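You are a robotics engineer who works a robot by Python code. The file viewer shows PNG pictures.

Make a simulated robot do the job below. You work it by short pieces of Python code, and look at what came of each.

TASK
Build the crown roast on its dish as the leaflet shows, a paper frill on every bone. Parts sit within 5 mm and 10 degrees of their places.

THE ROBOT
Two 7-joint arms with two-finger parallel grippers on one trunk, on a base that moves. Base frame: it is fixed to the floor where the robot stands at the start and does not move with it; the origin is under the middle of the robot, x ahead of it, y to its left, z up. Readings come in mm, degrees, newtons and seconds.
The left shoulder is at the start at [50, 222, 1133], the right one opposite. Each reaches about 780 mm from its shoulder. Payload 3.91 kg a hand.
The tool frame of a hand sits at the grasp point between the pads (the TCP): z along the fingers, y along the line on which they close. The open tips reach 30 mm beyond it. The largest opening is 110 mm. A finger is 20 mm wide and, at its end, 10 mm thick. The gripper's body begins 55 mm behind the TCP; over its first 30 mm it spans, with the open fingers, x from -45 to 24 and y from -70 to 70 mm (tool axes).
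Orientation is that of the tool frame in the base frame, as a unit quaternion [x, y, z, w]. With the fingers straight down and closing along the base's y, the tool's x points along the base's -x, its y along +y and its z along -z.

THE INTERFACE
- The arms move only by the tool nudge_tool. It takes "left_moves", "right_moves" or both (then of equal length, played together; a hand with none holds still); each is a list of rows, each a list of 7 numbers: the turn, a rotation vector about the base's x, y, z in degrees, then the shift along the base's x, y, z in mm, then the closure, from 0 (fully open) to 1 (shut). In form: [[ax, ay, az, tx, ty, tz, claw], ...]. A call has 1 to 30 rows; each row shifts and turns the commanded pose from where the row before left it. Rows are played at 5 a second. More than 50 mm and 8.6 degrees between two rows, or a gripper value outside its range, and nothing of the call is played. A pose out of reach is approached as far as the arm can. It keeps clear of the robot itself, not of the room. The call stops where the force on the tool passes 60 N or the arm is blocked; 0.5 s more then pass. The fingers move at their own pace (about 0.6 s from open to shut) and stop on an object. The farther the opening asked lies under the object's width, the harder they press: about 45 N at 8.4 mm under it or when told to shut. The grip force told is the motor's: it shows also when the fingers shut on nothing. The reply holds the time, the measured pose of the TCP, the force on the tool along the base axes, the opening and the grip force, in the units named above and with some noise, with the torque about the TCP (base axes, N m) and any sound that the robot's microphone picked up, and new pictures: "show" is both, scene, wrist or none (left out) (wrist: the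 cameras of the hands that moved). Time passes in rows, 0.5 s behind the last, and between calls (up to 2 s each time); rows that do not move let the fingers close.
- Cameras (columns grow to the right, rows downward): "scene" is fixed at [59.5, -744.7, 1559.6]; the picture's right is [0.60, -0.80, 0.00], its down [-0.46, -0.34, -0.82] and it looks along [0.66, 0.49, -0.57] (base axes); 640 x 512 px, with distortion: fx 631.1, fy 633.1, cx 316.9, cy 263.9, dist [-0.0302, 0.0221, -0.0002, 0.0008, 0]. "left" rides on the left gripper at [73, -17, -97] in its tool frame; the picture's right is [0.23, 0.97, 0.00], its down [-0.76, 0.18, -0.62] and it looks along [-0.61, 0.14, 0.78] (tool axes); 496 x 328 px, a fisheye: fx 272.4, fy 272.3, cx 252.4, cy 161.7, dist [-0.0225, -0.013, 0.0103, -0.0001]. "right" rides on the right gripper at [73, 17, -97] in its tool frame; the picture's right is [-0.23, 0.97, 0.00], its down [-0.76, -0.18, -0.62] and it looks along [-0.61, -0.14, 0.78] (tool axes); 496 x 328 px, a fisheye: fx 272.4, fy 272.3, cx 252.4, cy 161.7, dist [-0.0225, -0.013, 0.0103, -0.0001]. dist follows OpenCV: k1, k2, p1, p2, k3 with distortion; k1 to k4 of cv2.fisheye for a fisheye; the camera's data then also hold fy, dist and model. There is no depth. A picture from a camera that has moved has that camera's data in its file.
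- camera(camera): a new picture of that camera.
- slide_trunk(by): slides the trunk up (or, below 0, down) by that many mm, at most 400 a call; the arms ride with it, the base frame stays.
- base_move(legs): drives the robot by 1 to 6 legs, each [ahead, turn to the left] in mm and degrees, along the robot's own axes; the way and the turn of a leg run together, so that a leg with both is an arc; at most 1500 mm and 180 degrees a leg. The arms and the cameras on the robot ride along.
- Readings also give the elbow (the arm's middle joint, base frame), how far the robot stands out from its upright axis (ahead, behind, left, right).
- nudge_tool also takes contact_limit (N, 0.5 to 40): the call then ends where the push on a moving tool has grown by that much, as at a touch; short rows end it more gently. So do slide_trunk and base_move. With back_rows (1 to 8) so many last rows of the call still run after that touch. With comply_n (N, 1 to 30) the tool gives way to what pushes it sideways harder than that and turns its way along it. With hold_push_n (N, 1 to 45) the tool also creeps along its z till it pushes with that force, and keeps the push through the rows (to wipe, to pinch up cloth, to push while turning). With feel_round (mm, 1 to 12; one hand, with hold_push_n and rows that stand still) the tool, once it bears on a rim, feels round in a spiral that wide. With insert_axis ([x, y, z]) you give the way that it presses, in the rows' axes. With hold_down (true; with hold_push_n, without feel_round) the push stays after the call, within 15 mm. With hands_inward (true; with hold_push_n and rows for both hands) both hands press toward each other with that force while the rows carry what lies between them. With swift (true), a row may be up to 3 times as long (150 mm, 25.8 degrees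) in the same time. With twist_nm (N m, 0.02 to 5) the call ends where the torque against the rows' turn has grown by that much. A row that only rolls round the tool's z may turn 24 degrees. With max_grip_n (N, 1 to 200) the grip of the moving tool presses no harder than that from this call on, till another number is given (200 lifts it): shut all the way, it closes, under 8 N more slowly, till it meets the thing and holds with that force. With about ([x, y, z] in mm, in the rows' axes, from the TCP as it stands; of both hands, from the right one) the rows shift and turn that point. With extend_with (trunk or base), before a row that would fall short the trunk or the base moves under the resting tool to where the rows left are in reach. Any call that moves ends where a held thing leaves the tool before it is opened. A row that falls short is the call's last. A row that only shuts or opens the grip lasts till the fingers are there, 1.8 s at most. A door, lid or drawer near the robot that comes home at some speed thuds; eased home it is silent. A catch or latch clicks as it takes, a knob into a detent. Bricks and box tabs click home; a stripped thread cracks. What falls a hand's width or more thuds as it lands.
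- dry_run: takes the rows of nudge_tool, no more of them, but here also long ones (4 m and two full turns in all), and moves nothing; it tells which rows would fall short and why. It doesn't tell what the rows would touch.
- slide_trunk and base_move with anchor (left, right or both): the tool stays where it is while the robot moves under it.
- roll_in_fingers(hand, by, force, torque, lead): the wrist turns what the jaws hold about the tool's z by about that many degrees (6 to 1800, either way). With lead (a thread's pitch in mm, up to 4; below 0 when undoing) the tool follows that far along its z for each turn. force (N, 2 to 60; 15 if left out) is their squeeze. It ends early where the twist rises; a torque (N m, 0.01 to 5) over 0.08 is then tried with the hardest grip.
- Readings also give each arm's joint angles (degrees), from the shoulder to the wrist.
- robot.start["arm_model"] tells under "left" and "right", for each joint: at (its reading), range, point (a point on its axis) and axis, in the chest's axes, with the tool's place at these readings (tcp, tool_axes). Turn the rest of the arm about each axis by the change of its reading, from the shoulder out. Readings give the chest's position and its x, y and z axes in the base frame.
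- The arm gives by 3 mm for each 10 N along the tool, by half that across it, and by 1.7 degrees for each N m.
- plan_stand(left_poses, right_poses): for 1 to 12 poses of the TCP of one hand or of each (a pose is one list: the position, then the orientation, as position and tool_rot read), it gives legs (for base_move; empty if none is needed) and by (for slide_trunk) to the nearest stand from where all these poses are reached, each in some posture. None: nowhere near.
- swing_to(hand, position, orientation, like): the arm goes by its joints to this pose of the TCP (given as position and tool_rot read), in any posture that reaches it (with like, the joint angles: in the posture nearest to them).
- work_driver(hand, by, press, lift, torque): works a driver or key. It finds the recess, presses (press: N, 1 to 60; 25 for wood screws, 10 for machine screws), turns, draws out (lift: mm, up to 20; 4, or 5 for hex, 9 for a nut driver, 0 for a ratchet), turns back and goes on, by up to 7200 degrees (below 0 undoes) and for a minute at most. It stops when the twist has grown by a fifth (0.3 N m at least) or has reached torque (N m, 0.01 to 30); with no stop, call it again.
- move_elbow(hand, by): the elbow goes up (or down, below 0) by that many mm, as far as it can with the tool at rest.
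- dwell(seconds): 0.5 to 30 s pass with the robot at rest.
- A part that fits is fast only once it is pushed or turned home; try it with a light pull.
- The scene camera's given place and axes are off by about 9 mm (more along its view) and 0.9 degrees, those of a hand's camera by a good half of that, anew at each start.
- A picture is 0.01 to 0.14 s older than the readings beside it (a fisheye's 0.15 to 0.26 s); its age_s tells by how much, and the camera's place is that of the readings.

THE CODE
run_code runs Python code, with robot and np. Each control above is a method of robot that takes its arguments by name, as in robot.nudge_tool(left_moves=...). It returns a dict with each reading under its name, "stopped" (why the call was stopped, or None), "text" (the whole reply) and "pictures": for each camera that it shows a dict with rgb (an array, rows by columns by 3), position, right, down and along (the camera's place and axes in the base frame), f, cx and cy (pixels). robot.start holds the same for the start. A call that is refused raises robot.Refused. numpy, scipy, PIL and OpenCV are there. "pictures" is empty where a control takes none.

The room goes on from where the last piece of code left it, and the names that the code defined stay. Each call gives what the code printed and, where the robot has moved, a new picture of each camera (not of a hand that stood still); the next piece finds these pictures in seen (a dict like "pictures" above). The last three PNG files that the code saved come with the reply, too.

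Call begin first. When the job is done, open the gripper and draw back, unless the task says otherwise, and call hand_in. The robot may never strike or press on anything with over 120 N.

Request:
begin()

```text
The code runs in /workdir/runs/start0.
time_s: 0.0
left_position: [342.3, 11.4, 1139.0]
left_tool_rot: [0.0, 1.0, 0.0, 0.0]
left_force: [0.0, -1.1, -0.1]
left_torque: [0.0, 0.0, -0.01]
left_gripper_width: 110.2
left_grasp_force: 0.1
left_joint angles: [110.0, 15.8, -73.9, 99.3, -66.5, 107.0, -90.2]
left_elbow: [321.4, 286.9, 1238.4]
right_position: [269.0, -301.0, 1160.4]
right_tool_rot: [0.0, 1.0, 0.0, 0.001]
right_force: [-0.9, 0.1, 0.2]
right_torque: [0.0, 0.03, 0.04]
right_gripper_width: 110.2
right_grasp_force: 0.1
right_joint angles: [4.2, 117.1, 31.2, 122.3, -47.4, 101.5, -136.4]
right_elbow: [57.4, -482.5, 1280.4]
trunk travel left (down, up): [-375.0, 107.0]
robot x, y, heading: [-6.2, -3.8, -0.3]
stands out: [396.0, 293.0, 343.0, 556.0]
chest position: [-0.1, -1.1, 1132.4]
chest axes: [[1.0, 0.0, 0.0], [0.0, 1.0, 0.0], [0.0, 0.0, 1.0]]
at 0 s; pictures: scene, right, left
```

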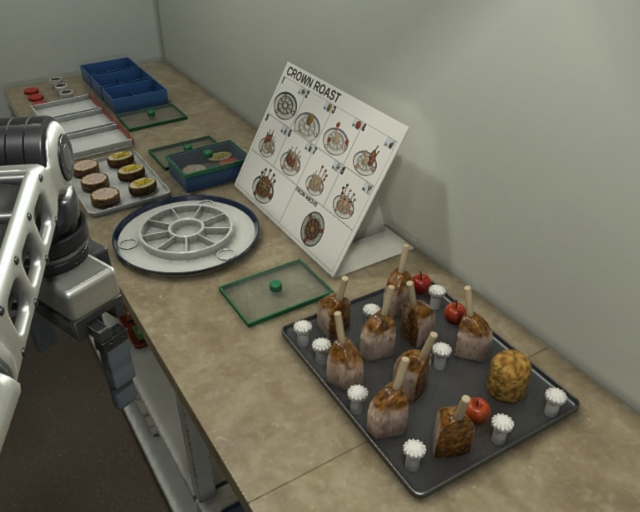

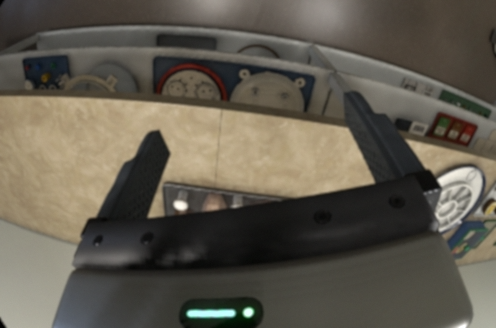

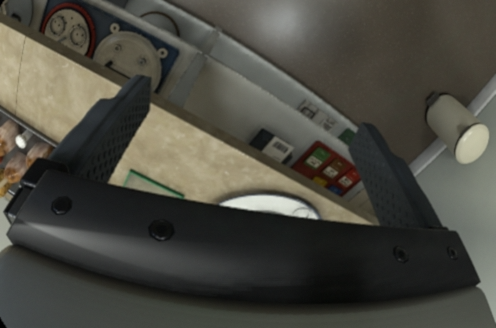

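```python
from PIL import Image
import cv2
print(robot.start.keys())
for k,v in robot.start.items():
    if k not in('pictures','text'): print(k,v)
P=robot.start['pictures']
for k,p in P.items():
    print(k,{a:b for a,b in p.items() if a!='rgb'})
im=Image.fromarray(P['scene']['rgb'])
im.crop((220,50,420,290)).resize((1000,1200),Image.LANCZOS).save('leaf.png')
im.crop((270,230,600,510)).resize((1320,1120),Image.LANCZOS).save('tray.png')
im.crop((90,170,290,300)).resize((1200,780),Image.LANCZOS).save('dish.png')
```

```text
dict_keys(['stopped', 'text', 'time_s', 'left_position', 'left_tool_rot', 'left_force', 'left_torque', 'left_gripper_width', 'left_grasp_force', 'left_joint angles', 'left_elbow', 'right_position', 'right_tool_rot', 'right_force', 'right_torque', 'right_gripper_width', 'right_grasp_force', 'right_joint angles', 'right_elbow', 'trunk travel left (down, up)', 'robot x, y, heading', 'stands out', 'chest position', 'chest axes', 'pictures', 'arm_model'])
stopped None
time_s 0.0
left_position [342.3, 11.4, 1139.0]
left_tool_rot [0.0, 1.0, 0.0, 0.0]
left_force [0.0, -1.1, -0.1]
left_torque [0.0, 0.0, -0.01]
left_gripper_width 110.2
left_grasp_force 0.1
left_joint angles [110.0, 15.8, -73.9, 99.3, -66.5, 107.0, -90.2]
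left_elbow [321.4, 286.9, 1238.4]
right_position [269.0, -301.0, 1160.4]
right_tool_rot [0.0, 1.0, 0.0, 0.001]
right_force [-0.9, 0.1, 0.2]
right_torque [0.0, 0.03, 0.04]
right_gripper_width 110.2
right_grasp_force 0.1
right_joint angles [4.2, 117.1, 31.2, 122.3, -47.4, 101.5, -136.4]
right_elbow [57.4, -482.5, 1280.4]
trunk travel left (down, up) [-375.0, 107.0]
robot x, y, heading [-6.2, -3.8, -0.3]
stands out [396.0, 293.0, 343.0, 556.0]
chest position [-0.1, -1.1, 1132.4]
chest axes [[1.0, 0.0, 0.0], [0.0, 1.0, 0.0], [0.0, 0.0, 1.0]]
arm_model {'left': {'at': [110.0, 15.79, -73.91, 99.29, -66.51, 106.97, -90.15], 'range': [[-66.0, 170.0], [-23.0, 147.0], [-147.0, 147.0], [2.0, 144.0], [-164.0, 164.0], [-115.0, 115.0], [-172.0, 172.0]], 'point': [[50.0, 157.8, 0.0], [50.0, 222.2, 0.0], [130.7, 246.5, 29.4], [322.1, 284.7, 105.0], [340.7, 199.0, 139.5], [341.3, 11.7, 196.7], [341.3, 11.7, 141.7]], 'axis': [[0.0, -1.0, 0.0], [-0.3421, 0.0, 0.9397], [-0.9042, -0.2721, -0.3292], [0.3995, -0.2667, -0.8771], [-0.0029, 0.9564, -0.2921], [1.0, 0.0031, 0.0001], [-0.0001, 0.0002, 1.0]], 'slides': [False, False, False, False, False, False, False], 'tcp': [341.3, 11.6, 6.7], 'tool_axes': [[-1.0, -0.0004, -0.0001], [-0.0004, 1.0, -0.0002], [0.0001, -0.0002, -1.0]]}, 'right': {'at': [4.18, 117.12, 31.22, 122.26, -47.41, 101.47, -136.41], 'range': [[-66.0, 170.0], [-23.0, 147.0], [-147.0, 147.0], [2.0, 144.0], [-164.0, 164.0], [-115.0, 115.0], [-172.0, 172.0]], 'point': [[50.0, -157.8, 0.0], [50.0, -222.2, 0.0], [47.0, -301.7, 40.6], [56.5, -482.4, 145.7], [130.2, -432.7, 177.4], [269.3, -300.6, 216.4], [269.3, -300.6, 161.4]], 'axis': [[0.0, -1.0, 0.0], [-0.9973, 0.0, -0.073], [-0.0333, -0.8901, 0.4546], [-0.5725, 0.3898, 0.7213], [0.7105, 0.6749, 0.1992], [-0.6887, 0.7251, -0.0003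], [0.0004, 0.0, -1.0]], 'slides': [False, False, False, False, False, False, False], 'tcp': [269.4, -300.6, 26.4], 'tool_axes': [[-1.0, 0.0011, -0.0004], [0.0011, 1.0, 0.0], [0.0004, 0.0, -1.0]]}}
scene {'position': array([  59.5, -744.7, 1559.6]), 'right': array([ 0.5989, -0.8009,  0.    ]), 'down': array([-0.4589, -0.3432, -0.8195]), 'along': array([ 0.6563,  0.4908, -0.573 ]), 'f': 631.1, 'cx': 316.9, 'cy': 263.9, 'fy': 633.1, 'dist': array([-0.0302,  0.0221, -0.0002,  0.0008,  0.    ]), 'model': 'radial', 'age_s': 0.13}
right {'position': array([ 196. , -282.9, 1255.9]), 'right': array([2.270e-01, 9.739e-01, 3.000e-04]), 'down': array([ 0.7607, -0.1775,  0.6244]), 'along': array([ 0.6082, -0.1415, -0.7811]), 'f': 272.4, 'cx': 252.4, 'cy': 161.7, 'fy': 272.3, 'dist': array([-0.0225, -0.013 ,  0.0103, -0.0001]), 'model': 'fisheye', 'age_s': 0.204}
left {'position': array([ 268.1,   -5.3, 1237.4]), 'right': array([-2.269e-01,  9.740e-01,  3.000e-04]), 'down': array([0.7604, 0.1769, 0.6249]), 'along': array([ 0.6086,  0.142 , -0.7807]), 'f': 272.4, 'cx': 252.4, 'cy': 161.7, 'fy': 272.3, 'dist': array([-0.0225, -0.013 ,  0.0103, -0.0001]), 'model': 'fisheye', 'age_s': 0.238}
at 0 s; pictures: leaf.png, tray.png, dish.png
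```

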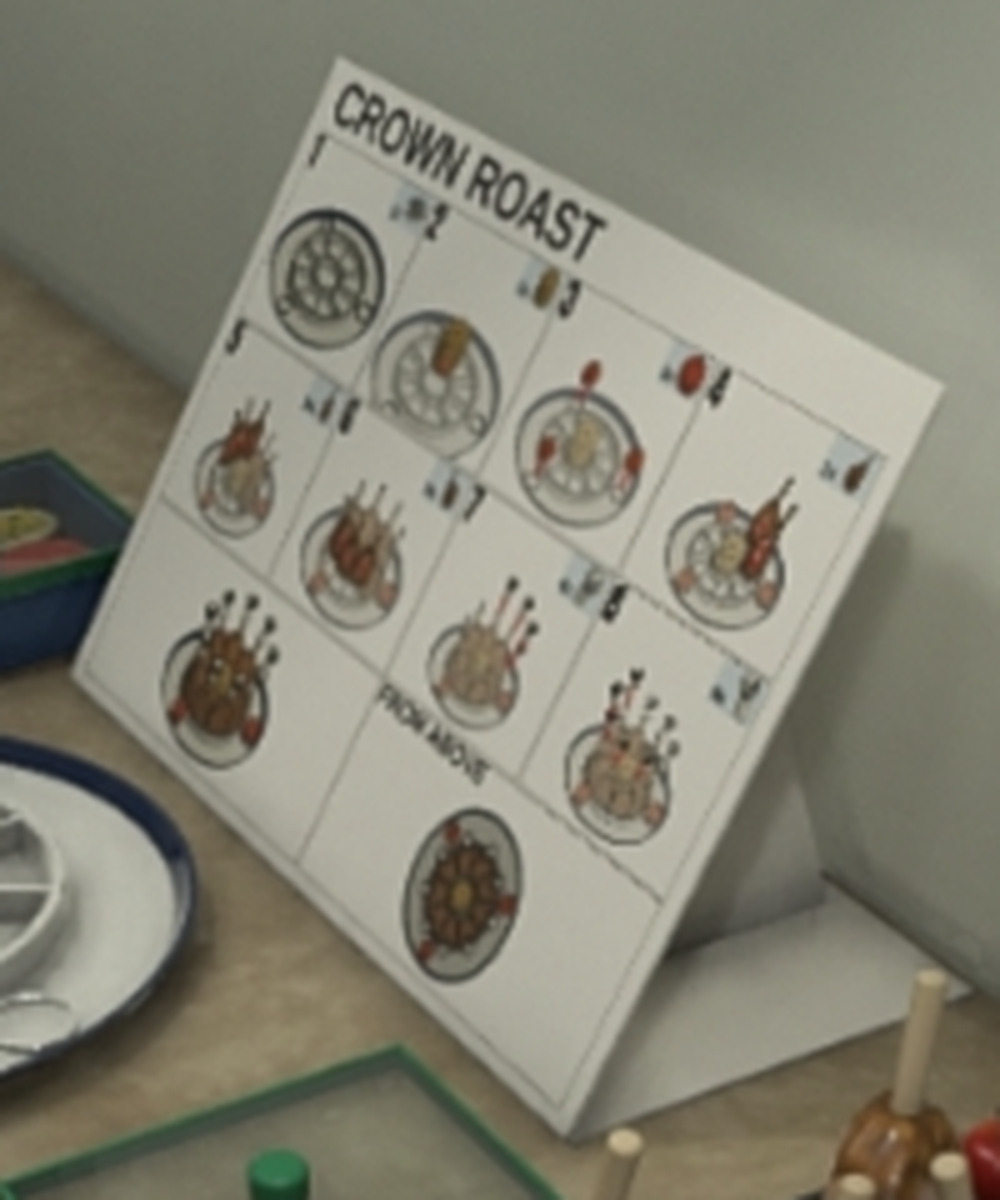

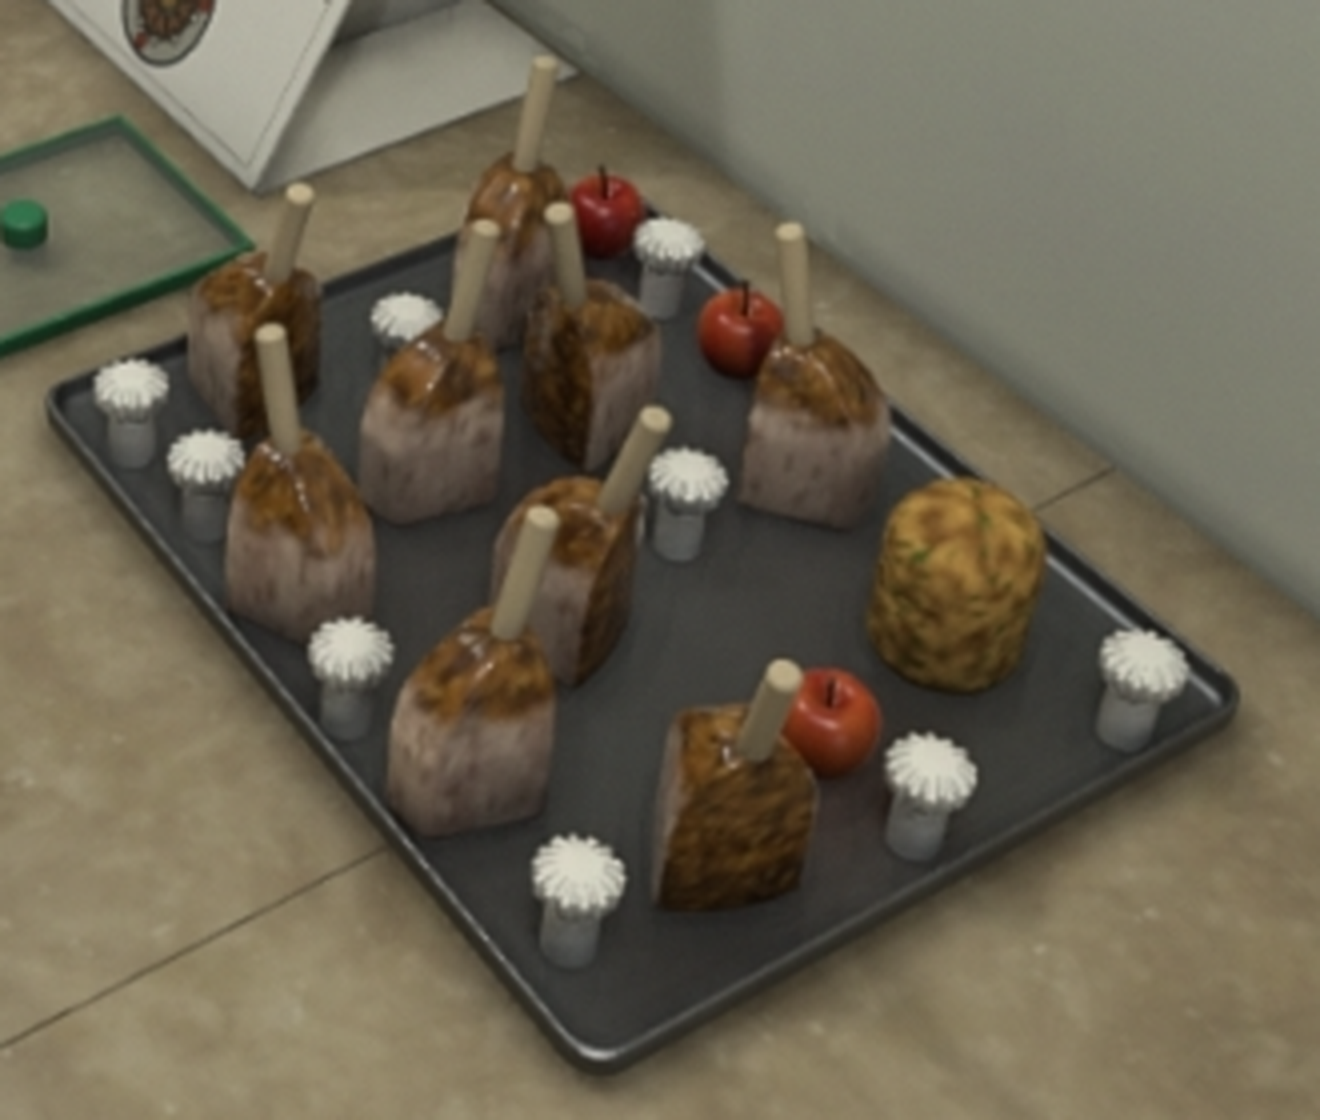

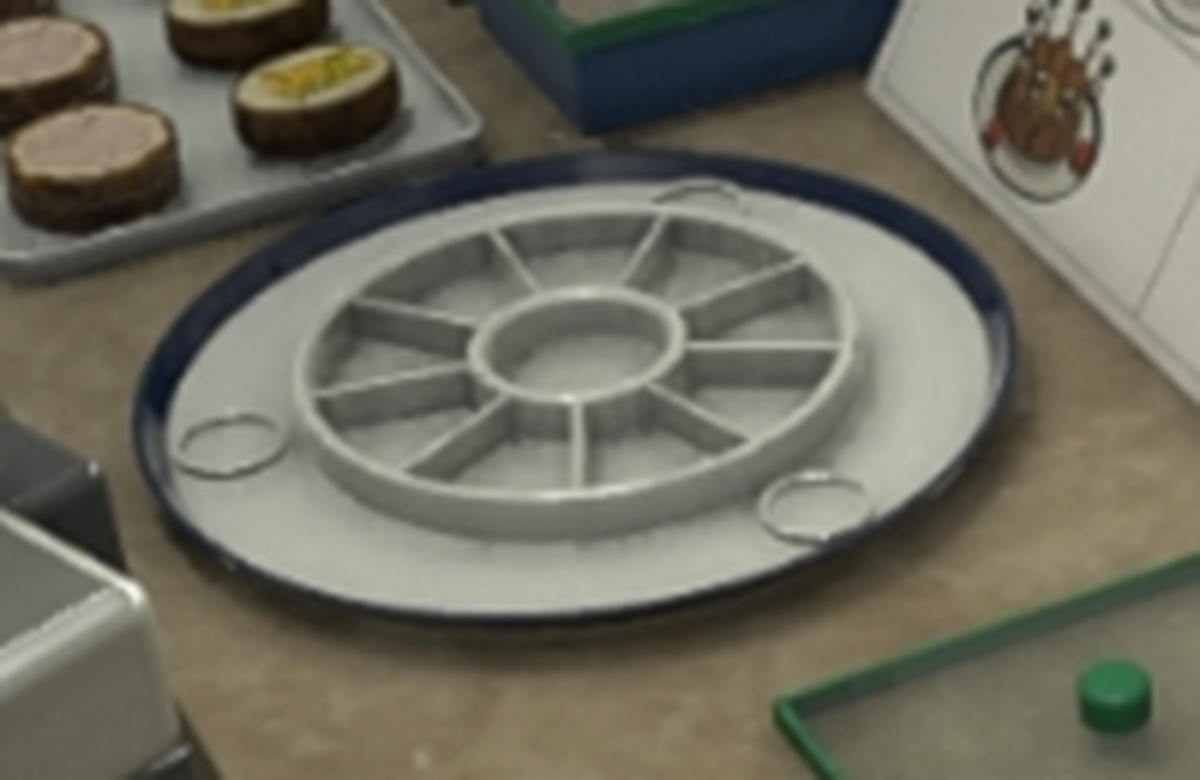

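```python
from scipy.spatial.transform import Rotation as Rot
from scipy.optimize import least_squares
np.set_printoptions(precision=2,suppress=True,linewidth=160)
def Kmat(p): return np.array([[p['f'],0,p['cx']],[0,p['fy'],p['cy']],[0,0,1.]])
def Rcam(p): return np.stack([p['right'],p['down'],p['along']],1)
def rays(p,uv):
    uv=np.array(uv,float).reshape(-1,1,2)
    if p['model']=='fisheye': n=cv2.fisheye.undistortPoints(uv,Kmat(p),np.array(p['dist'],float))
    else: n=cv2.undistortPoints(uv,Kmat(p),np.array(p['dist'],float))
    n=n.reshape(-1,2); d=np.c_[n,np.ones(len(n))]@Rcam(p).T
    return d/np.linalg.norm(d,axis=1,keepdims=True)
def onz(p,uv,z):
    d=rays(p,uv); o=np.array(p['position']); t=(z-o[2])/d[:,2]
    return (o+d*t[:,None]).squeeze()
def proj(p,X):
    X=np.array(X,float).reshape(-1,3); c=(X-np.array(p['position']))@Rcam(p)
    if p['model']=='fisheye':
        r=np.hypot(c[:,0],c[:,1]); th=np.arctan2(r,c[:,2]); k=p['dist']
        td=th*(1+k[0]*th**2+k[1]*th**4+k[2]*th**6+k[3]*th**8)
        s=td/np.maximum(r,1e-9)
        return np.c_[p['f']*c[:,0]*s+p['cx'],p['fy']*c[:,1]*s+p['cy']]
    u,_=cv2.projectPoints(c,np.zeros(3),np.zeros(3),Kmat(p),np.array(p['dist'],float)); return u.reshape(-1,2)
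def tri(obs):
    A=np.zeros((3,3));b=np.zeros(3)
    for p,uv in obs:
        d=rays(p,uv)[0];M=np.eye(3)-np.outer(d,d);A+=M;b+=M@np.array(p['position'])
    X=np.linalg.solve(A,b)
    return X,[float(np.linalg.norm(proj(p,X)[0]-uv)) for p,uv in obs]
S0=P['scene']
print(tri([(S0,(246,502)),(P['right'],(221,108))]))
print(tri([(S0,(420,497)),(P['right'],(165,183))]))
for z in (850,880,900):
  print(z)
  for n,uv in dict(dish=(186,229),trayA=(420,497),trayB=(579,405),trayC=(282,330),leafL=(235,185),leafR=(334,277),edge=(246,502),edge2=(130,310)).items():
    print(n,onz(S0,uv,z))
```

```text
(array([ 390.89, -381.88,  849.45]), [2.0376222532120027, 1.4624265850131266])
(array([ 534.67, -555.24,  843.48]), [1.9011281570189773, 1.1250252154904974])
850
dish [808.67 164.45 850.  ]
trayA [ 533.18 -556.29  850.  ]
trayB [ 812.95 -669.92  850.  ]
trayC [ 679.25 -206.78  850.  ]
leafL [1017.76  216.52  850.  ]
leafR [ 856.99 -189.01  850.  ]
edge [ 393.36 -381.61  850.  ]
edge2 [558.23  44.33 850.  ]
880
dish [776.99 126.02 880.  ]
trayA [ 513.15 -564.26  880.  ]
trayB [ 781.1  -673.09  880.  ]
trayC [ 653.05 -229.52  880.  ]
leafL [977.25 175.88 880.  ]
leafR [ 823.28 -212.5   880.  ]
edge [ 379.24 -396.96  880.  ]
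edge2 [537.14  10.97 880.  ]
900
dish [755.88 100.39 900.  ]
trayA [ 499.8  -569.57  900.  ]
trayB [ 759.86 -675.19  900.  ]
trayC [ 635.58 -244.68  900.  ]
leafL [950.24 148.79 900.  ]
leafR [ 800.8  -228.16  900.  ]
edge [ 369.83 -407.2   900.  ]
edge2 [523.09 -11.27 900.  ]
at 0 s; pictures: none, as the robot has not moved
```

```python
ST=dict(robot.start)
def upd(r):
    for k,v in r.items():
        if k not in('pictures','text'): ST[k]=v
    if r.get('stopped'): print('STOPPED:',r['stopped'])
    for k,v in r.items():
        if 'sound' in k or 'heard' in k or 'micro' in k: print(k,v)
    return r
def pos(h): return np.array(ST[h+'_position'],float)
def rot(h): return Rot.from_quat(ST[h+'_tool_rot'])
CL={'left':0.,'right':0.}
def rows_to(p0,R0,p1,R1,claw,step=40,ang=7.5,nmin=1):
    rv=(R1*R0.inv()).as_rotvec(degrees=True); d=np.array(p1,float)-p0
    n=int(max(nmin,np.ceil(np.linalg.norm(d)/step),np.ceil(np.linalg.norm(rv)/ang)))
    return [list(map(float,list(rv/n)+list(d/n)+[claw]))]*n
def play(h,rows,**kw):
    r=None
    show=kw.pop('show',None)
    for i in range(0,len(rows),30):
        k=dict(kw)
        if show and i+30>=len(rows): k['show']=show
        r=upd(robot.nudge_tool(**{h+'_moves':rows[i:i+30]},**k))
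        if r['stopped']: break
    return r
def Rz(a): return Rot.from_euler('z',a,degrees=True)
DOWN=Rot.from_quat([0,1,0,0])
def save(p,name,s=2,box=None,flip=False):
    im=Image.fromarray(p['rgb'])
    if box: im=im.crop(box)
    im=im.resize((int(im.width*s),int(im.height*s)),Image.LANCZOS)
    if flip: im=im.rotate(180)
    im.save(name)
r=play('left',[[0,0,20,0,0,0,0]]*9,show='wrist')
print(r['text'])
save(r['pictures']['left'],'a.png')
```

```text
time_s: 2.3
left_position: [342.5, 11.9, 1138.9]
left_tool_rot: [1.0, 0.002, -0.001, -0.001]
left_force: [1.2, -0.4, -0.2]
left_torque: [0.02, -0.01, -0.01]
left_gripper_width: 110.2
left_grasp_force: 0.0
left_joint angles: [140.9, 14.9, -109.4, 99.3, -41.9, 81.9, 72.1]
left_elbow: [238.7, 279.4, 1357.1]
right_position: [269.1, -300.9, 1160.3]
right_tool_rot: [0.0, 1.0, 0.0, 0.001]
right_force: [0.4, -0.4, 0.2]
right_torque: [0.01, 0.01, 0.01]
right_gripper_width: 110.2
right_grasp_force: 0.0
right_joint angles: [4.2, 117.1, 31.2, 122.3, -47.5, 101.4, -136.4]
right_elbow: [60.0, -479.4, 1280.3]
left joints allow a turn about the tool's z of: [260.0, -130.0]
trunk travel left (down, up): [-375.0, 107.0]
robot x, y, heading: [-6.2, -3.8, -0.3]
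stands out: [442.0, 293.0, 340.0, 556.0]
chest position: [-0.0, -1.0, 1132.8]
chest axes: [[1.0, 0.0, -0.0002], [0.0, 1.0, -0.0001], [0.0002, 0.0001, 1.0]]
at 2 s; pictures: scene, left, a.png
```

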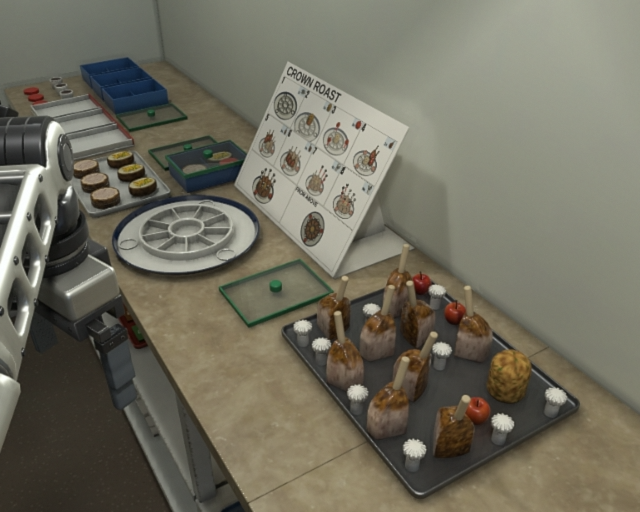

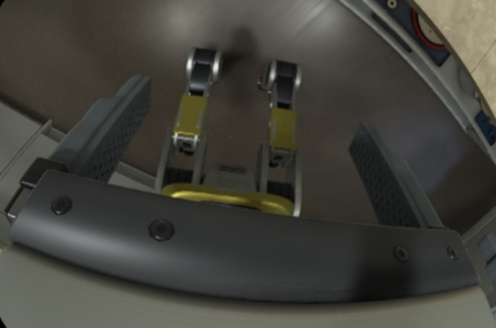

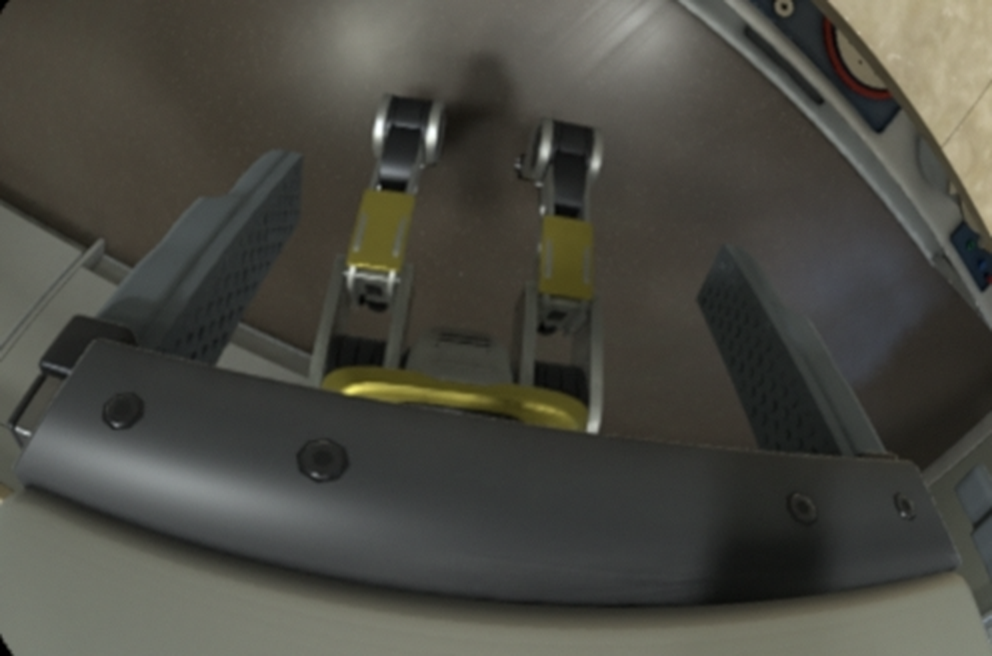

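```python
p=r['pictures']['left']
for uv in [(203,48),(285,60),(195,97),(190,133),(225,186),(228,165)]:
    print(uv,[onz(p,uv,z) for z in (0,100,400,700,900)])
ang=np.degrees(np.arctan2(558.23-393.36,44.33+381.61));print(ang)
nv=np.array([np.cos(np.radians(ang)),-np.sin(np.radians(ang))]);tv=np.array([-nv[1],nv[0]])
def nt(X): X=np.array(X); return np.array([X[:2]@nv,X[:2]@tv])
def z4(u,v): return (270+u/4,230+v/4)
for n,l,z in [('bone',[(298,195),(542,65),(485,230),(558,212),(270,333),(790,232),(655,417),(540,517),(783,673)],850+125),('frill',[(130,380),(205,452),(405,312),(670,238),(688,470),(350,645),(578,868),(930,763),(1143,655)],850+45),('apple',[(603,215),(742,332),(830,720)],850+20),('stuff',[(957,590)],850+35)]:
    for uv in l:
        X=onz(S0,z4(*uv),z);print(n,X,nt(X))
for uv in [(246,502),(130,310),(10,88),(200,500)]: print(nt(onz(S0,uv,850)))
```

```text
(203, 48) [array([ 54.87, 179.62,   0.  ]), array([ 84.06, 167.47, 100.  ]), array([171.65, 131.04, 400.  ]), array([259.23,  94.61, 700.  ]), array([317.62,  70.32, 900.  ])]
(285, 60) [array([  81.68, -205.53,    0.  ]), array([ 108.71, -186.54,  100.  ]), array([ 189.79, -129.56,  400.  ]), array([270.87, -72.59, 700.  ]), array([324.92, -34.6 , 900.  ])]
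(195, 97) [array([-207.76,  179.65,    0.  ]), array([-157.34,  167.51,  100.  ]), array([ -6.06, 131.07, 400.  ]), array([145.21,  94.63, 700.  ]), array([246.07,  70.33, 900.  ])]
(190, 133) [array([-430.52,  180.48,    0.  ]), array([-362.09,  168.26,  100.  ]), array([-156.79,  131.62,  400.  ]), array([ 48.51,  94.98, 700.  ]), array([185.38,  70.56, 900.  ])]
(225, 186) [array([-777.95,  -76.45,    0.  ]), array([-681.43,  -67.89,  100.  ]), array([-391.87,  -42.22,  400.  ]), array([-102.31,  -16.55,  700.  ]), array([ 90.73,   0.56, 900.  ])]
(228, 165) [array([-604.42,  -64.9 ,    0.  ]), array([-521.93,  -57.28,  100.  ]), array([-274.45,  -34.41,  400.  ]), array([-26.98, -11.54, 700.  ]), array([138.  ,   3.71, 900.  ])]
21.160089943746982
bone [ 722.58 -302.74  975.  ] [783.14 -21.49]
bone [ 859.86 -332.51  975.  ] [921.91   0.3 ]
bone [ 746.96 -373.12  975.  ] [831.28 -78.33]
bone [ 773.8  -389.79  975.  ] [862.33 -84.19]
bone [ 647.02 -342.76  975.  ] [727.12 -86.09]
bone [ 815.96 -467.63  975.  ] [ 929.75 -141.56]
bone [ 689.93 -476.95  975.  ] [ 815.58 -195.75]
bone [ 622.46 -470.13  975.  ] [ 750.2  -213.74]
bone [ 607.23 -565.99  975.  ] [ 770.59 -308.64]
frill [ 669.27 -259.64  895.  ] [717.87  -0.54]
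frill [ 652.88 -309.42  895.  ] [720.55 -52.88]
frill [ 772.42 -325.01  895.  ] [837.66 -24.27]
frill [ 884.26 -389.74  895.  ] [965.32 -44.26]
frill [ 756.38 -465.28  895.  ] [ 873.34 -160.87]
frill [ 601.96 -411.43  895.  ] [ 709.89 -166.39]
frill [ 564.5  -525.74  895.  ] [ 716.22 -286.52]
frill [ 674.55 -599.98  895.  ] [ 845.65 -316.03]
frill [ 766.63 -640.98  895.  ] [ 946.31 -321.03]
apple [ 912.4  -343.66  870.  ] [974.94   8.86]
apple [ 874.41 -432.67  870.  ] [971.63 -87.86]
apple [ 695.01 -557.52  870.  ] [ 849.4  -269.05]
stuff [ 768.   -572.18  885.  ] [ 922.77 -256.37]
[ 504.59 -213.89]
[504.59 242.85]
[ 539.7  1580.57]
[ 455.69 -180.09]
at 2 s; pictures: none, as the robot has not moved
```

```python
def go(h,p1,R1=None,claw=None,step=40,ang=7.5,nmin=1,**kw):
    if claw is not None: CL[h]=claw
    R0=rot(h)
    if R1 is None: R1=R0
    return play(h,rows_to(pos(h),R0,p1,R1,CL[h],step,ang,nmin),**kw)
def snap(c):
    robot.dwell(seconds=0.5)
    r=upd(robot.camera(camera=c)); return r['pictures'][c]
def Ry(a): return Rot.from_euler('y',a,degrees=True)
def Rx(a): return Rot.from_euler('x',a,degrees=True)
pA=snap('left')
R1=Ry(20)*Rz(180)*DOWN
print(R1.apply([0,0,1]))
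print(robot.dry_run(left_moves=rows_to(pos('left'),rot('left'),[380,30,1100],R1,0))['text'])
r=go('left',[380,30,1100],R1)
pB=snap('left');save(pB,'a.png')
print(r['text'])
```

```text
[-0.34  0.   -0.94]
every row is in reach
time_s: 3.9
left_position: [379.2, 27.4, 1100.1]
left_tool_rot: [0.985, 0.0, -0.174, 0.0]
left_force: [-0.8, -0.3, -0.6]
left_torque: [-0.02, -0.01, 0.0]
left_gripper_width: 110.2
left_grasp_force: 0.0
left_joint angles: [126.4, 13.3, -112.5, 83.8, -35.9, 93.0, 60.5]
left_elbow: [291.2, 272.3, 1302.5]
right_position: [268.9, -301.0, 1160.4]
right_tool_rot: [0.0, 1.0, 0.0, 0.002]
right_force: [0.0, -0.2, -0.8]
right_torque: [0.02, -0.03, -0.01]
right_gripper_width: 110.2
right_grasp_force: 0.1
right_joint angles: [4.2, 117.1, 31.2, 122.3, -47.5, 101.4, -136.4]
right_elbow: [59.0, -484.3, 1280.1]
left joints allow a turn about the tool's z of: [250.0, -130.0]
trunk travel left (down, up): [-375.0, 107.0]
robot x, y, heading: [-6.2, -3.8, -0.3]
stands out: [512.0, 293.0, 341.0, 556.0]
chest position: [-0.2, -1.2, 1132.9]
chest axes: [[1.0, 0.0, 0.0002], [0.0, 1.0, 0.0001], [-0.0002, -0.0001, 1.0]]
at 4 s; pictures: scene, left, a.png
```

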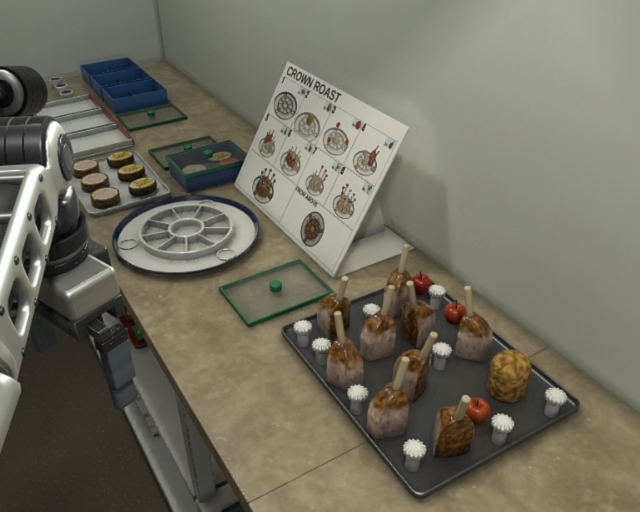

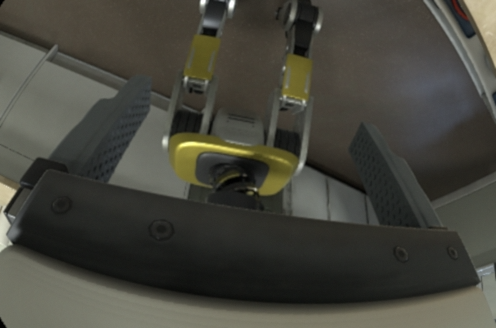

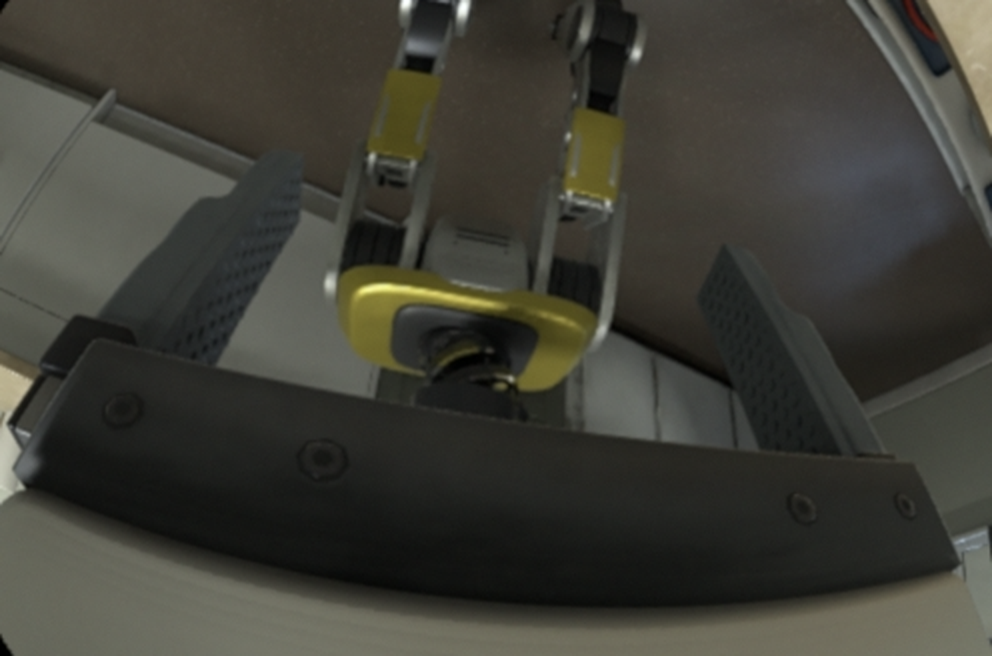

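```python
for n,a,b in [('pelvL',(335,375),(350,270)),('pelvR',(582,402),(590,308)),('shinL',(365,193),(390,72)),('shinR',(590,219),(624,117)),('kneeL',(349,266),(369,150)),('kneeR',(588,300),(617,203)),('hubL',(375,130),(401,12)),('hubR',(602,158),(645,42))]:
    print(n,tri([(pA,np.array(a)/2),(pB,np.array(b)/2)]))
for uv in [(0,65),(330,215),(620,335),(860,410),(990,350)]:
    X=onz(pB,np.array(uv)/2,0);print(X,nt(X))
for uv in [(680,0),(800,115),(930,260)]:
    for z in (0,100,200):
        X=onz(pA,np.array(uv)/2,z);print(z,X,nt(X))
```

```text
pelvL (array([-46.79, 135.62, 798.79]), [4.4907986977945225, 4.422012406667535])
pelvR (array([   9.23, -140.16,  830.06]), [5.104307867283091, 5.01276825536227])
shinL (array([ 38.68, 163.76, 503.31]), [1.7164083272221389, 1.805165414204193])
shinR (array([ 117.64, -147.93,  606.88]), [2.116196930637154, 2.228117470021522])
kneeL (array([-20.28, 159.59, 615.11]), [2.9193447880742984, 2.994357928568142])
kneeR (array([  50.6 , -156.41,  695.22]), [1.7711307849166926, 1.8122510297752656])
hubL (array([144.36, 158.23, 509.98]), [1.3803242710407155, 1.486299455391113])
hubR (array([ 137.35, -192.97,  405.53]), [1.2221364506131358, 1.311694674669646])
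[-323.02 1722.68    0.  ] [-923.09 1489.93]
[-894.39  431.06    0.  ] [-989.69   79.14]
[-1289.12  -739.59     0.  ] [ -935.23 -1155.06]
[-1600.63 -2514.46     0.  ] [ -585.05 -2922.71]
[ -739.4  -2845.49     0.  ] [  337.6  -2920.54]
0 [ 437.75 -364.99    0.  ] [ 539.98 -182.36]
100 [ 435.84 -333.13  100.  ] [ 526.71 -153.34]
200 [ 433.94 -301.28  200.  ] [ 513.43 -124.32]
0 [ 282.38 -771.87    0.  ] [ 541.96 -617.89]
100 [ 293.04 -707.11  100.  ] [ 528.53 -553.66]
200 [ 303.69 -642.36  200.  ] [ 515.09 -489.42]
0 [   46.34 -1537.82     0.  ] [  598.33 -1417.41]
100 [   76.09 -1411.14   100.  ] [  580.34 -1288.53]
200 [  105.83 -1284.45   200.  ] [  562.35 -1159.65]
at 4 s; pictures: none, as the robot has not moved
```

```python
r=go('left',[342,40,1139],Rz(180)*DOWN)
r=upd(robot.base_move(legs=[[0,10],[200,0]]))
print(r['text'])
pC=snap('left');save(pC,'a.png')
```

```text
time_s: 7.9
left_position: [525.2, 135.3, 1139.4]
left_tool_rot: [0.996, 0.087, 0.0, 0.002]
left_force: [-0.8, 0.1, -0.6]
left_torque: [-0.01, 0.01, -0.03]
left_gripper_width: 110.2
left_grasp_force: 0.0
left_joint angles: [141.9, 20.3, -110.6, 103.3, -42.9, 82.2, 70.4]
left_elbow: [370.8, 382.1, 1350.1]
right_position: [514.5, -212.2, 1160.1]
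right_tool_rot: [-0.088, 0.996, 0.0, -0.001]
right_force: [0.0, 0.2, -0.5]
right_torque: [-0.01, 0.0, -0.01]
right_gripper_width: 110.2
right_grasp_force: 0.1
right_joint angles: [4.1, 117.2, 31.3, 122.3, -47.4, 101.3, -136.4]
right_elbow: [337.5, -431.9, 1278.6]
trunk travel left (down, up): [-375.0, 107.0]
robot x, y, heading: [195.5, 33.5, 10.2]
stands out: [442.0, 293.0, 370.0, 556.0]
chest position: [197.2, 33.8, 1134.5]
chest axes: [[0.9846, 0.1749, -0.0005], [-0.1749, 0.9846, 0.0], [0.0005, 0.0001, 1.0]]
at 8 s; pictures: scene, right, left, a.png
```

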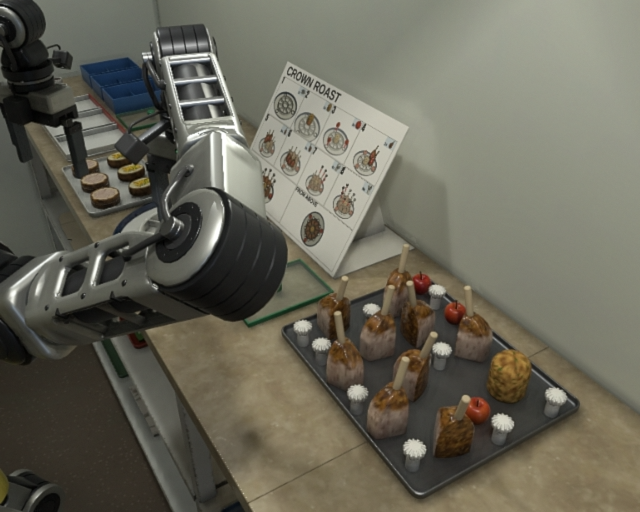

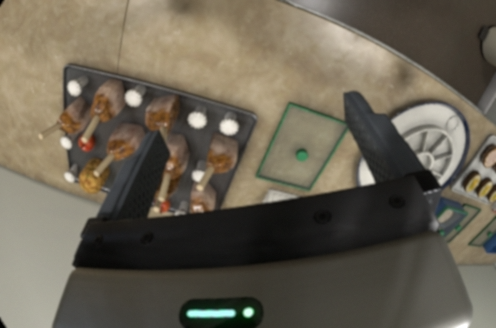

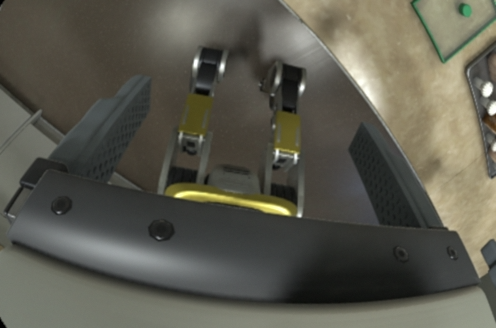

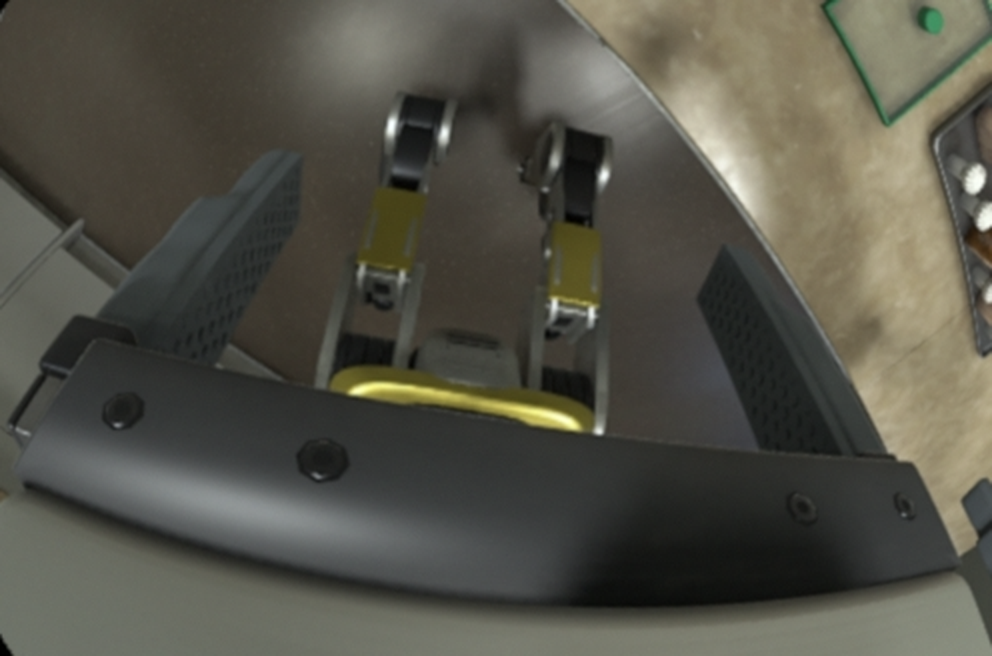

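```python
S1=seen['scene'];save(S1,'a.png',4,(0,330,260,512))
print(tri([(S1,(50,500)),(pC,(304,79))]))
for uv in [(60,495),(30,470),(100,360),(140,440),(175,505),(205,500)]:
    print(uv,[nt(onz(S1,uv,z)) for z in (0,50,100,200)])
pr=seen['right']
for a,b in [((420,497),(66,65)),((282,330),(256,113)),((250,327),(288,102)),((276,284),(302,155))]:
    print(tri([(S1,a),(pr,b)]))
```

```text
(array([363.46, -21.28, 611.56]), [42.338493618671315, 26.2136029284644])
(60, 495) [array([279.67, 635.47]), array([281.1 , 593.52]), array([282.53, 551.57]), array([285.4 , 467.67])]
(30, 470) [array([224.85, 768.99]), array([228.04, 722.76]), array([231.23, 676.53]), array([237.61, 584.07])]
(100, 360) [array([ 538.34, 1123.1 ]), array([ 531.48, 1065.51]), array([ 524.62, 1007.93]), array([510.9 , 892.77])]
(140, 440) [array([540.24, 704.44]), array([533.32, 660.28]), array([526.39, 616.12]), array([512.55, 527.8 ])]
(175, 505) [array([546.97, 432.51]), array([539.83, 397.07]), array([532.69, 361.63]), array([518.41, 290.74])]
(205, 500) [array([625.08, 402.91]), array([615.44, 368.41]), array([605.8 , 333.92]), array([586.51, 264.93])]
(array([ 527.08, -555.15,  850.16]), [4.155363541391502, 2.889158387506554])
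(array([ 658.39, -217.57,  864.37]), [4.140716089488218, 4.136889606911891])
(array([ 640.83, -163.78,  857.78]), [2.5907921107989753, 2.6138867526886504])
(array([ 740.67, -138.01,  874.71]), [3.3643741406541277, 3.35037460865302])
at 8 s; pictures: a.png
```

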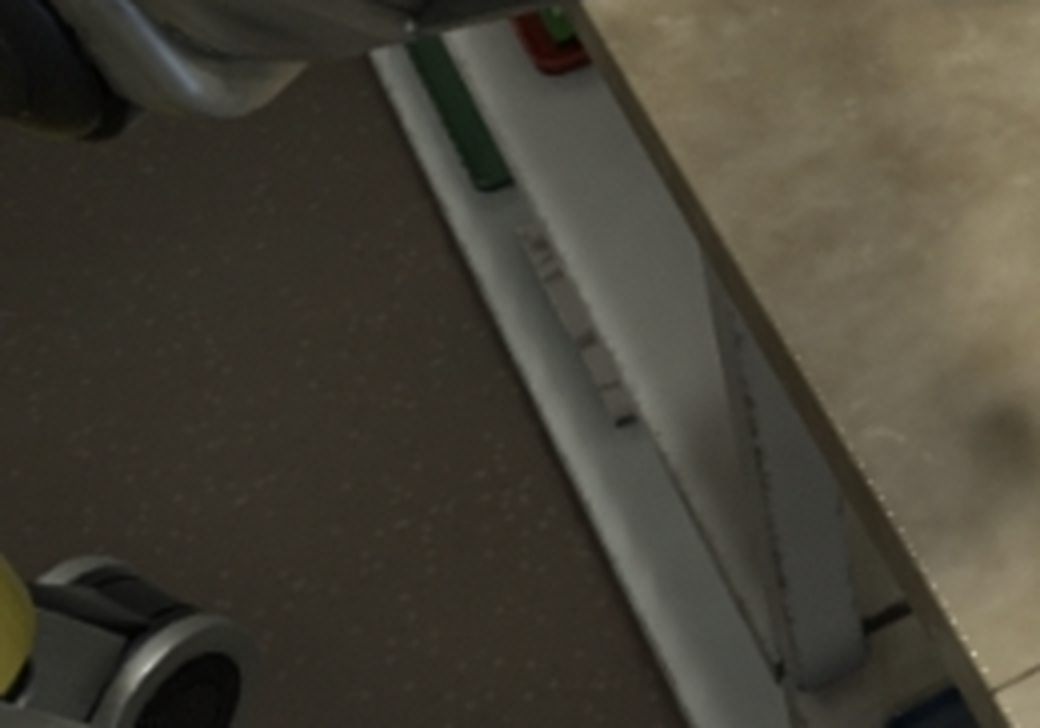

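```python
def inrobot(X):
    c=np.array(ST['chest position']);A=np.array(ST['chest axes']); q=A@(np.array(X)-c); q[2]=X[2]; return q
for a,b in [((48,503),(224,60)),((22,478),(195,62)),((48,503),(275,76)),((22,478),(275,76))]:
    X,e=tri([(S1,a),(pC,b)]);print(X,e,inrobot(X),nt(X))
save(pC,'a.png',5,(150,20,350,220))
```

```text
[340.48 144.65 443.8 ] [1.060606830248845, 0.6213804249240353] [160.81  84.08 443.8 ] [265.31 257.8 ]
[326.04 216.12 481.5 ] [6.7090691984964534, 4.296560916220113] [159.07 156.98 481.5 ] [226.04 319.24]
[347.61  27.39 557.91] [25.301881886524985, 15.550048636079183] [147.27 -32.62 557.91] [314.29 151.03]
[349.16  47.79 620.08] [37.549674909035595, 24.312572302163744] [152.33 -12.81 620.08] [308.37 170.6 ]
at 8 s; pictures: a.png
```

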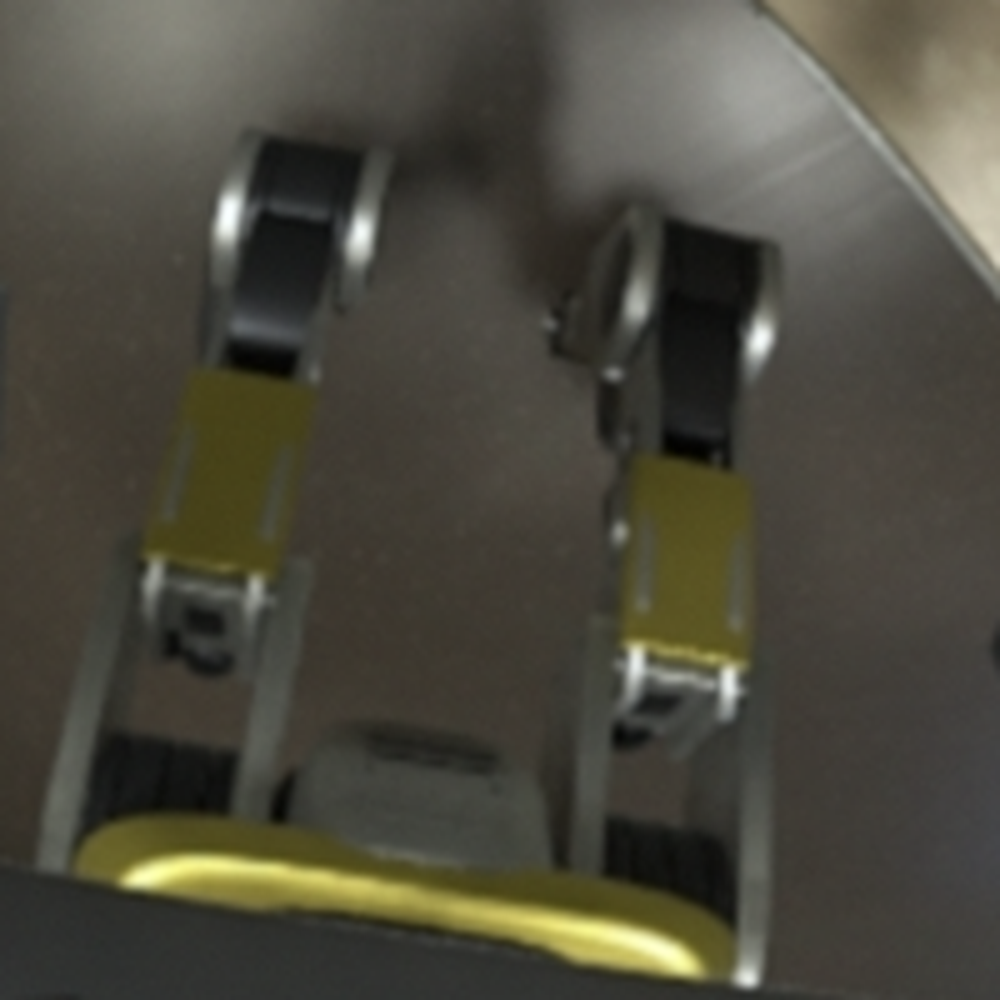

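```python
AM=robot.start['arm_model']
def rodr(a,t):
    K=np.array([[0,-a[2],a[1]],[a[2],0,-a[0]],[-a[1],a[0],0]]);return np.eye(3)+np.sin(t)*K+(1-np.cos(t))*K@K
class Arm:
    def __init__(s,h):
        m=AM[h];s.at=np.array(m['at']);s.rg=np.array(m['range']);s.pt=np.array(m['point']);s.ax=np.array(m['axis']);s.ax/=np.linalg.norm(s.ax,axis=1,keepdims=True)
        s.tcp=np.array(m['tcp']);s.R0=np.array(m['tool_axes']).T
    def fk(s,q):
        R=np.eye(3);t=np.zeros(3);pts=[];axs=[]
        for i in range(7):
            pts.append(R@s.pt[i]+t);axs.append(R@s.ax[i])
            Ri=rodr(s.ax[i],np.radians(q[i]-s.at[i]));ti=s.pt[i]-Ri@s.pt[i]
            t=R@ti+t;R=R@Ri
        return R@s.tcp+t,R@s.R0,np.array(pts),np.array(axs)
    def ik(s,p,Rm,q0,margin=3,it=60):
        q=np.array(q0,float);lo=s.rg[:,0]+margin;hi=s.rg[:,1]-margin
        for k in range(it):
            x,R,pts,axs=s.fk(q)
            e=np.r_[p-x,200*Rot.from_matrix(Rm@R.T).as_rotvec()]
            if np.linalg.norm(e)<0.3: break
            J=np.r_[np.cross(axs,x-pts).T,200*axs.T]
            for _ in range(3):
                dq=np.degrees(J.T@np.linalg.solve(J@J.T+100*np.eye(6),e))
                bad=((q<=lo)&(dq<0))|((q>=hi)&(dq>0))
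                if not bad.any(): break
                J[:,bad]=0
            dq*=min(1,20/max(1e-9,np.abs(dq).max()));q=np.clip(q+dq,lo,hi)
        return q,np.linalg.norm(e)
ARM={h:Arm(h) for h in('left','right')}
def chest(): return np.array(ST['chest position']),np.array(ST['chest axes']).T
for h in ARM:
    c,A=chest();x,R,pts,_=ARM[h].fk(ST[h+'_joint angles']);print(c+A@x,pos(h),c+A@pts[3],ST[h+'_elbow'])
x,R,pts,axs=ARM['left'].fk([0,0,0,0,0,0,0]);print(pts,axs,x,R)
def T2B(n,t,z): return np.r_[n*nv+t*tv,z]
def stand(): 
    c,A=chest();return np.r_[nt(c),np.degrees(np.arctan2(A[1,0],A[0,0]))+ang]
print(stand())
r=upd(robot.slide_trunk(by=70));print(r['text'])
pD=snap('left');save(pD,'a.png')
```

```text
[ 525.86  134.05 1141.18] [ 525.2  135.3 1139.4] [ 371.62  377.5  1354.84] [370.8, 382.1, 1350.1]
[ 515.23 -214.38 1160.71] [ 514.5 -212.2 1160.1] [ 337.4  -431.04 1280.54] [337.5, -431.9, 1278.6]
[[  50.    157.8     0.  ]
 [  50.    222.2     0.  ]
 [  50.03  222.21  -89.26]
 [  70.05  222.22 -297.6 ]
 [  50.07  222.19 -389.7 ]
 [  50.1   222.13 -585.54]
 [  50.12  222.13 -640.54]] [[ 0. -1.  0.]
 [ 1.  0.  0.]
 [-0.  0.  1.]
 [-0. -1.  0.]
 [-0.  0.  1.]
 [-0. -1.  0.]
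 [-0.  0.  1.]] [  50.13  222.04 -775.54] [[-1.  0.  0.]
 [ 0.  1. -0.]
 [-0. -0. -1.]]
[171.7  102.71  31.23]
time_s: 9.8
left_position: [525.3, 136.3, 1209.8]
left_tool_rot: [0.996, 0.088, 0.0, 0.002]
left_force: [1.0, -0.1, 0.3]
left_torque: [0.0, 0.01, 0.02]
left_gripper_width: 110.2
left_grasp_force: 0.0
left_joint angles: [141.9, 20.3, -110.6, 103.3, -42.8, 82.3, 70.4]
left_elbow: [373.6, 380.4, 1422.1]
right_position: [516.1, -213.1, 1228.7]
right_tool_rot: [-0.088, 0.996, 0.0, -0.001]
right_force: [0.1, -0.3, 0.4]
right_torque: [0.03, 0.01, 0.0]
right_gripper_width: 110.2
right_grasp_force: 0.1
right_joint angles: [4.0, 117.3, 31.4, 122.2, -47.3, 101.4, -136.4]
right_elbow: [338.2, -428.1, 1350.0]
trunk travel left (down, up): [-445.0, 37.0]
robot x, y, heading: [203.5, 34.6, 10.0]
stands out: [442.0, 293.0, 370.0, 556.0]
chest position: [197.3, 34.7, 1203.0]
chest axes: [[0.9846, 0.1749, -0.0002], [-0.1749, 0.9846, 0.0], [0.0002, 0.0, 1.0]]
at 10 s; pictures: scene, right, left, a.png
```

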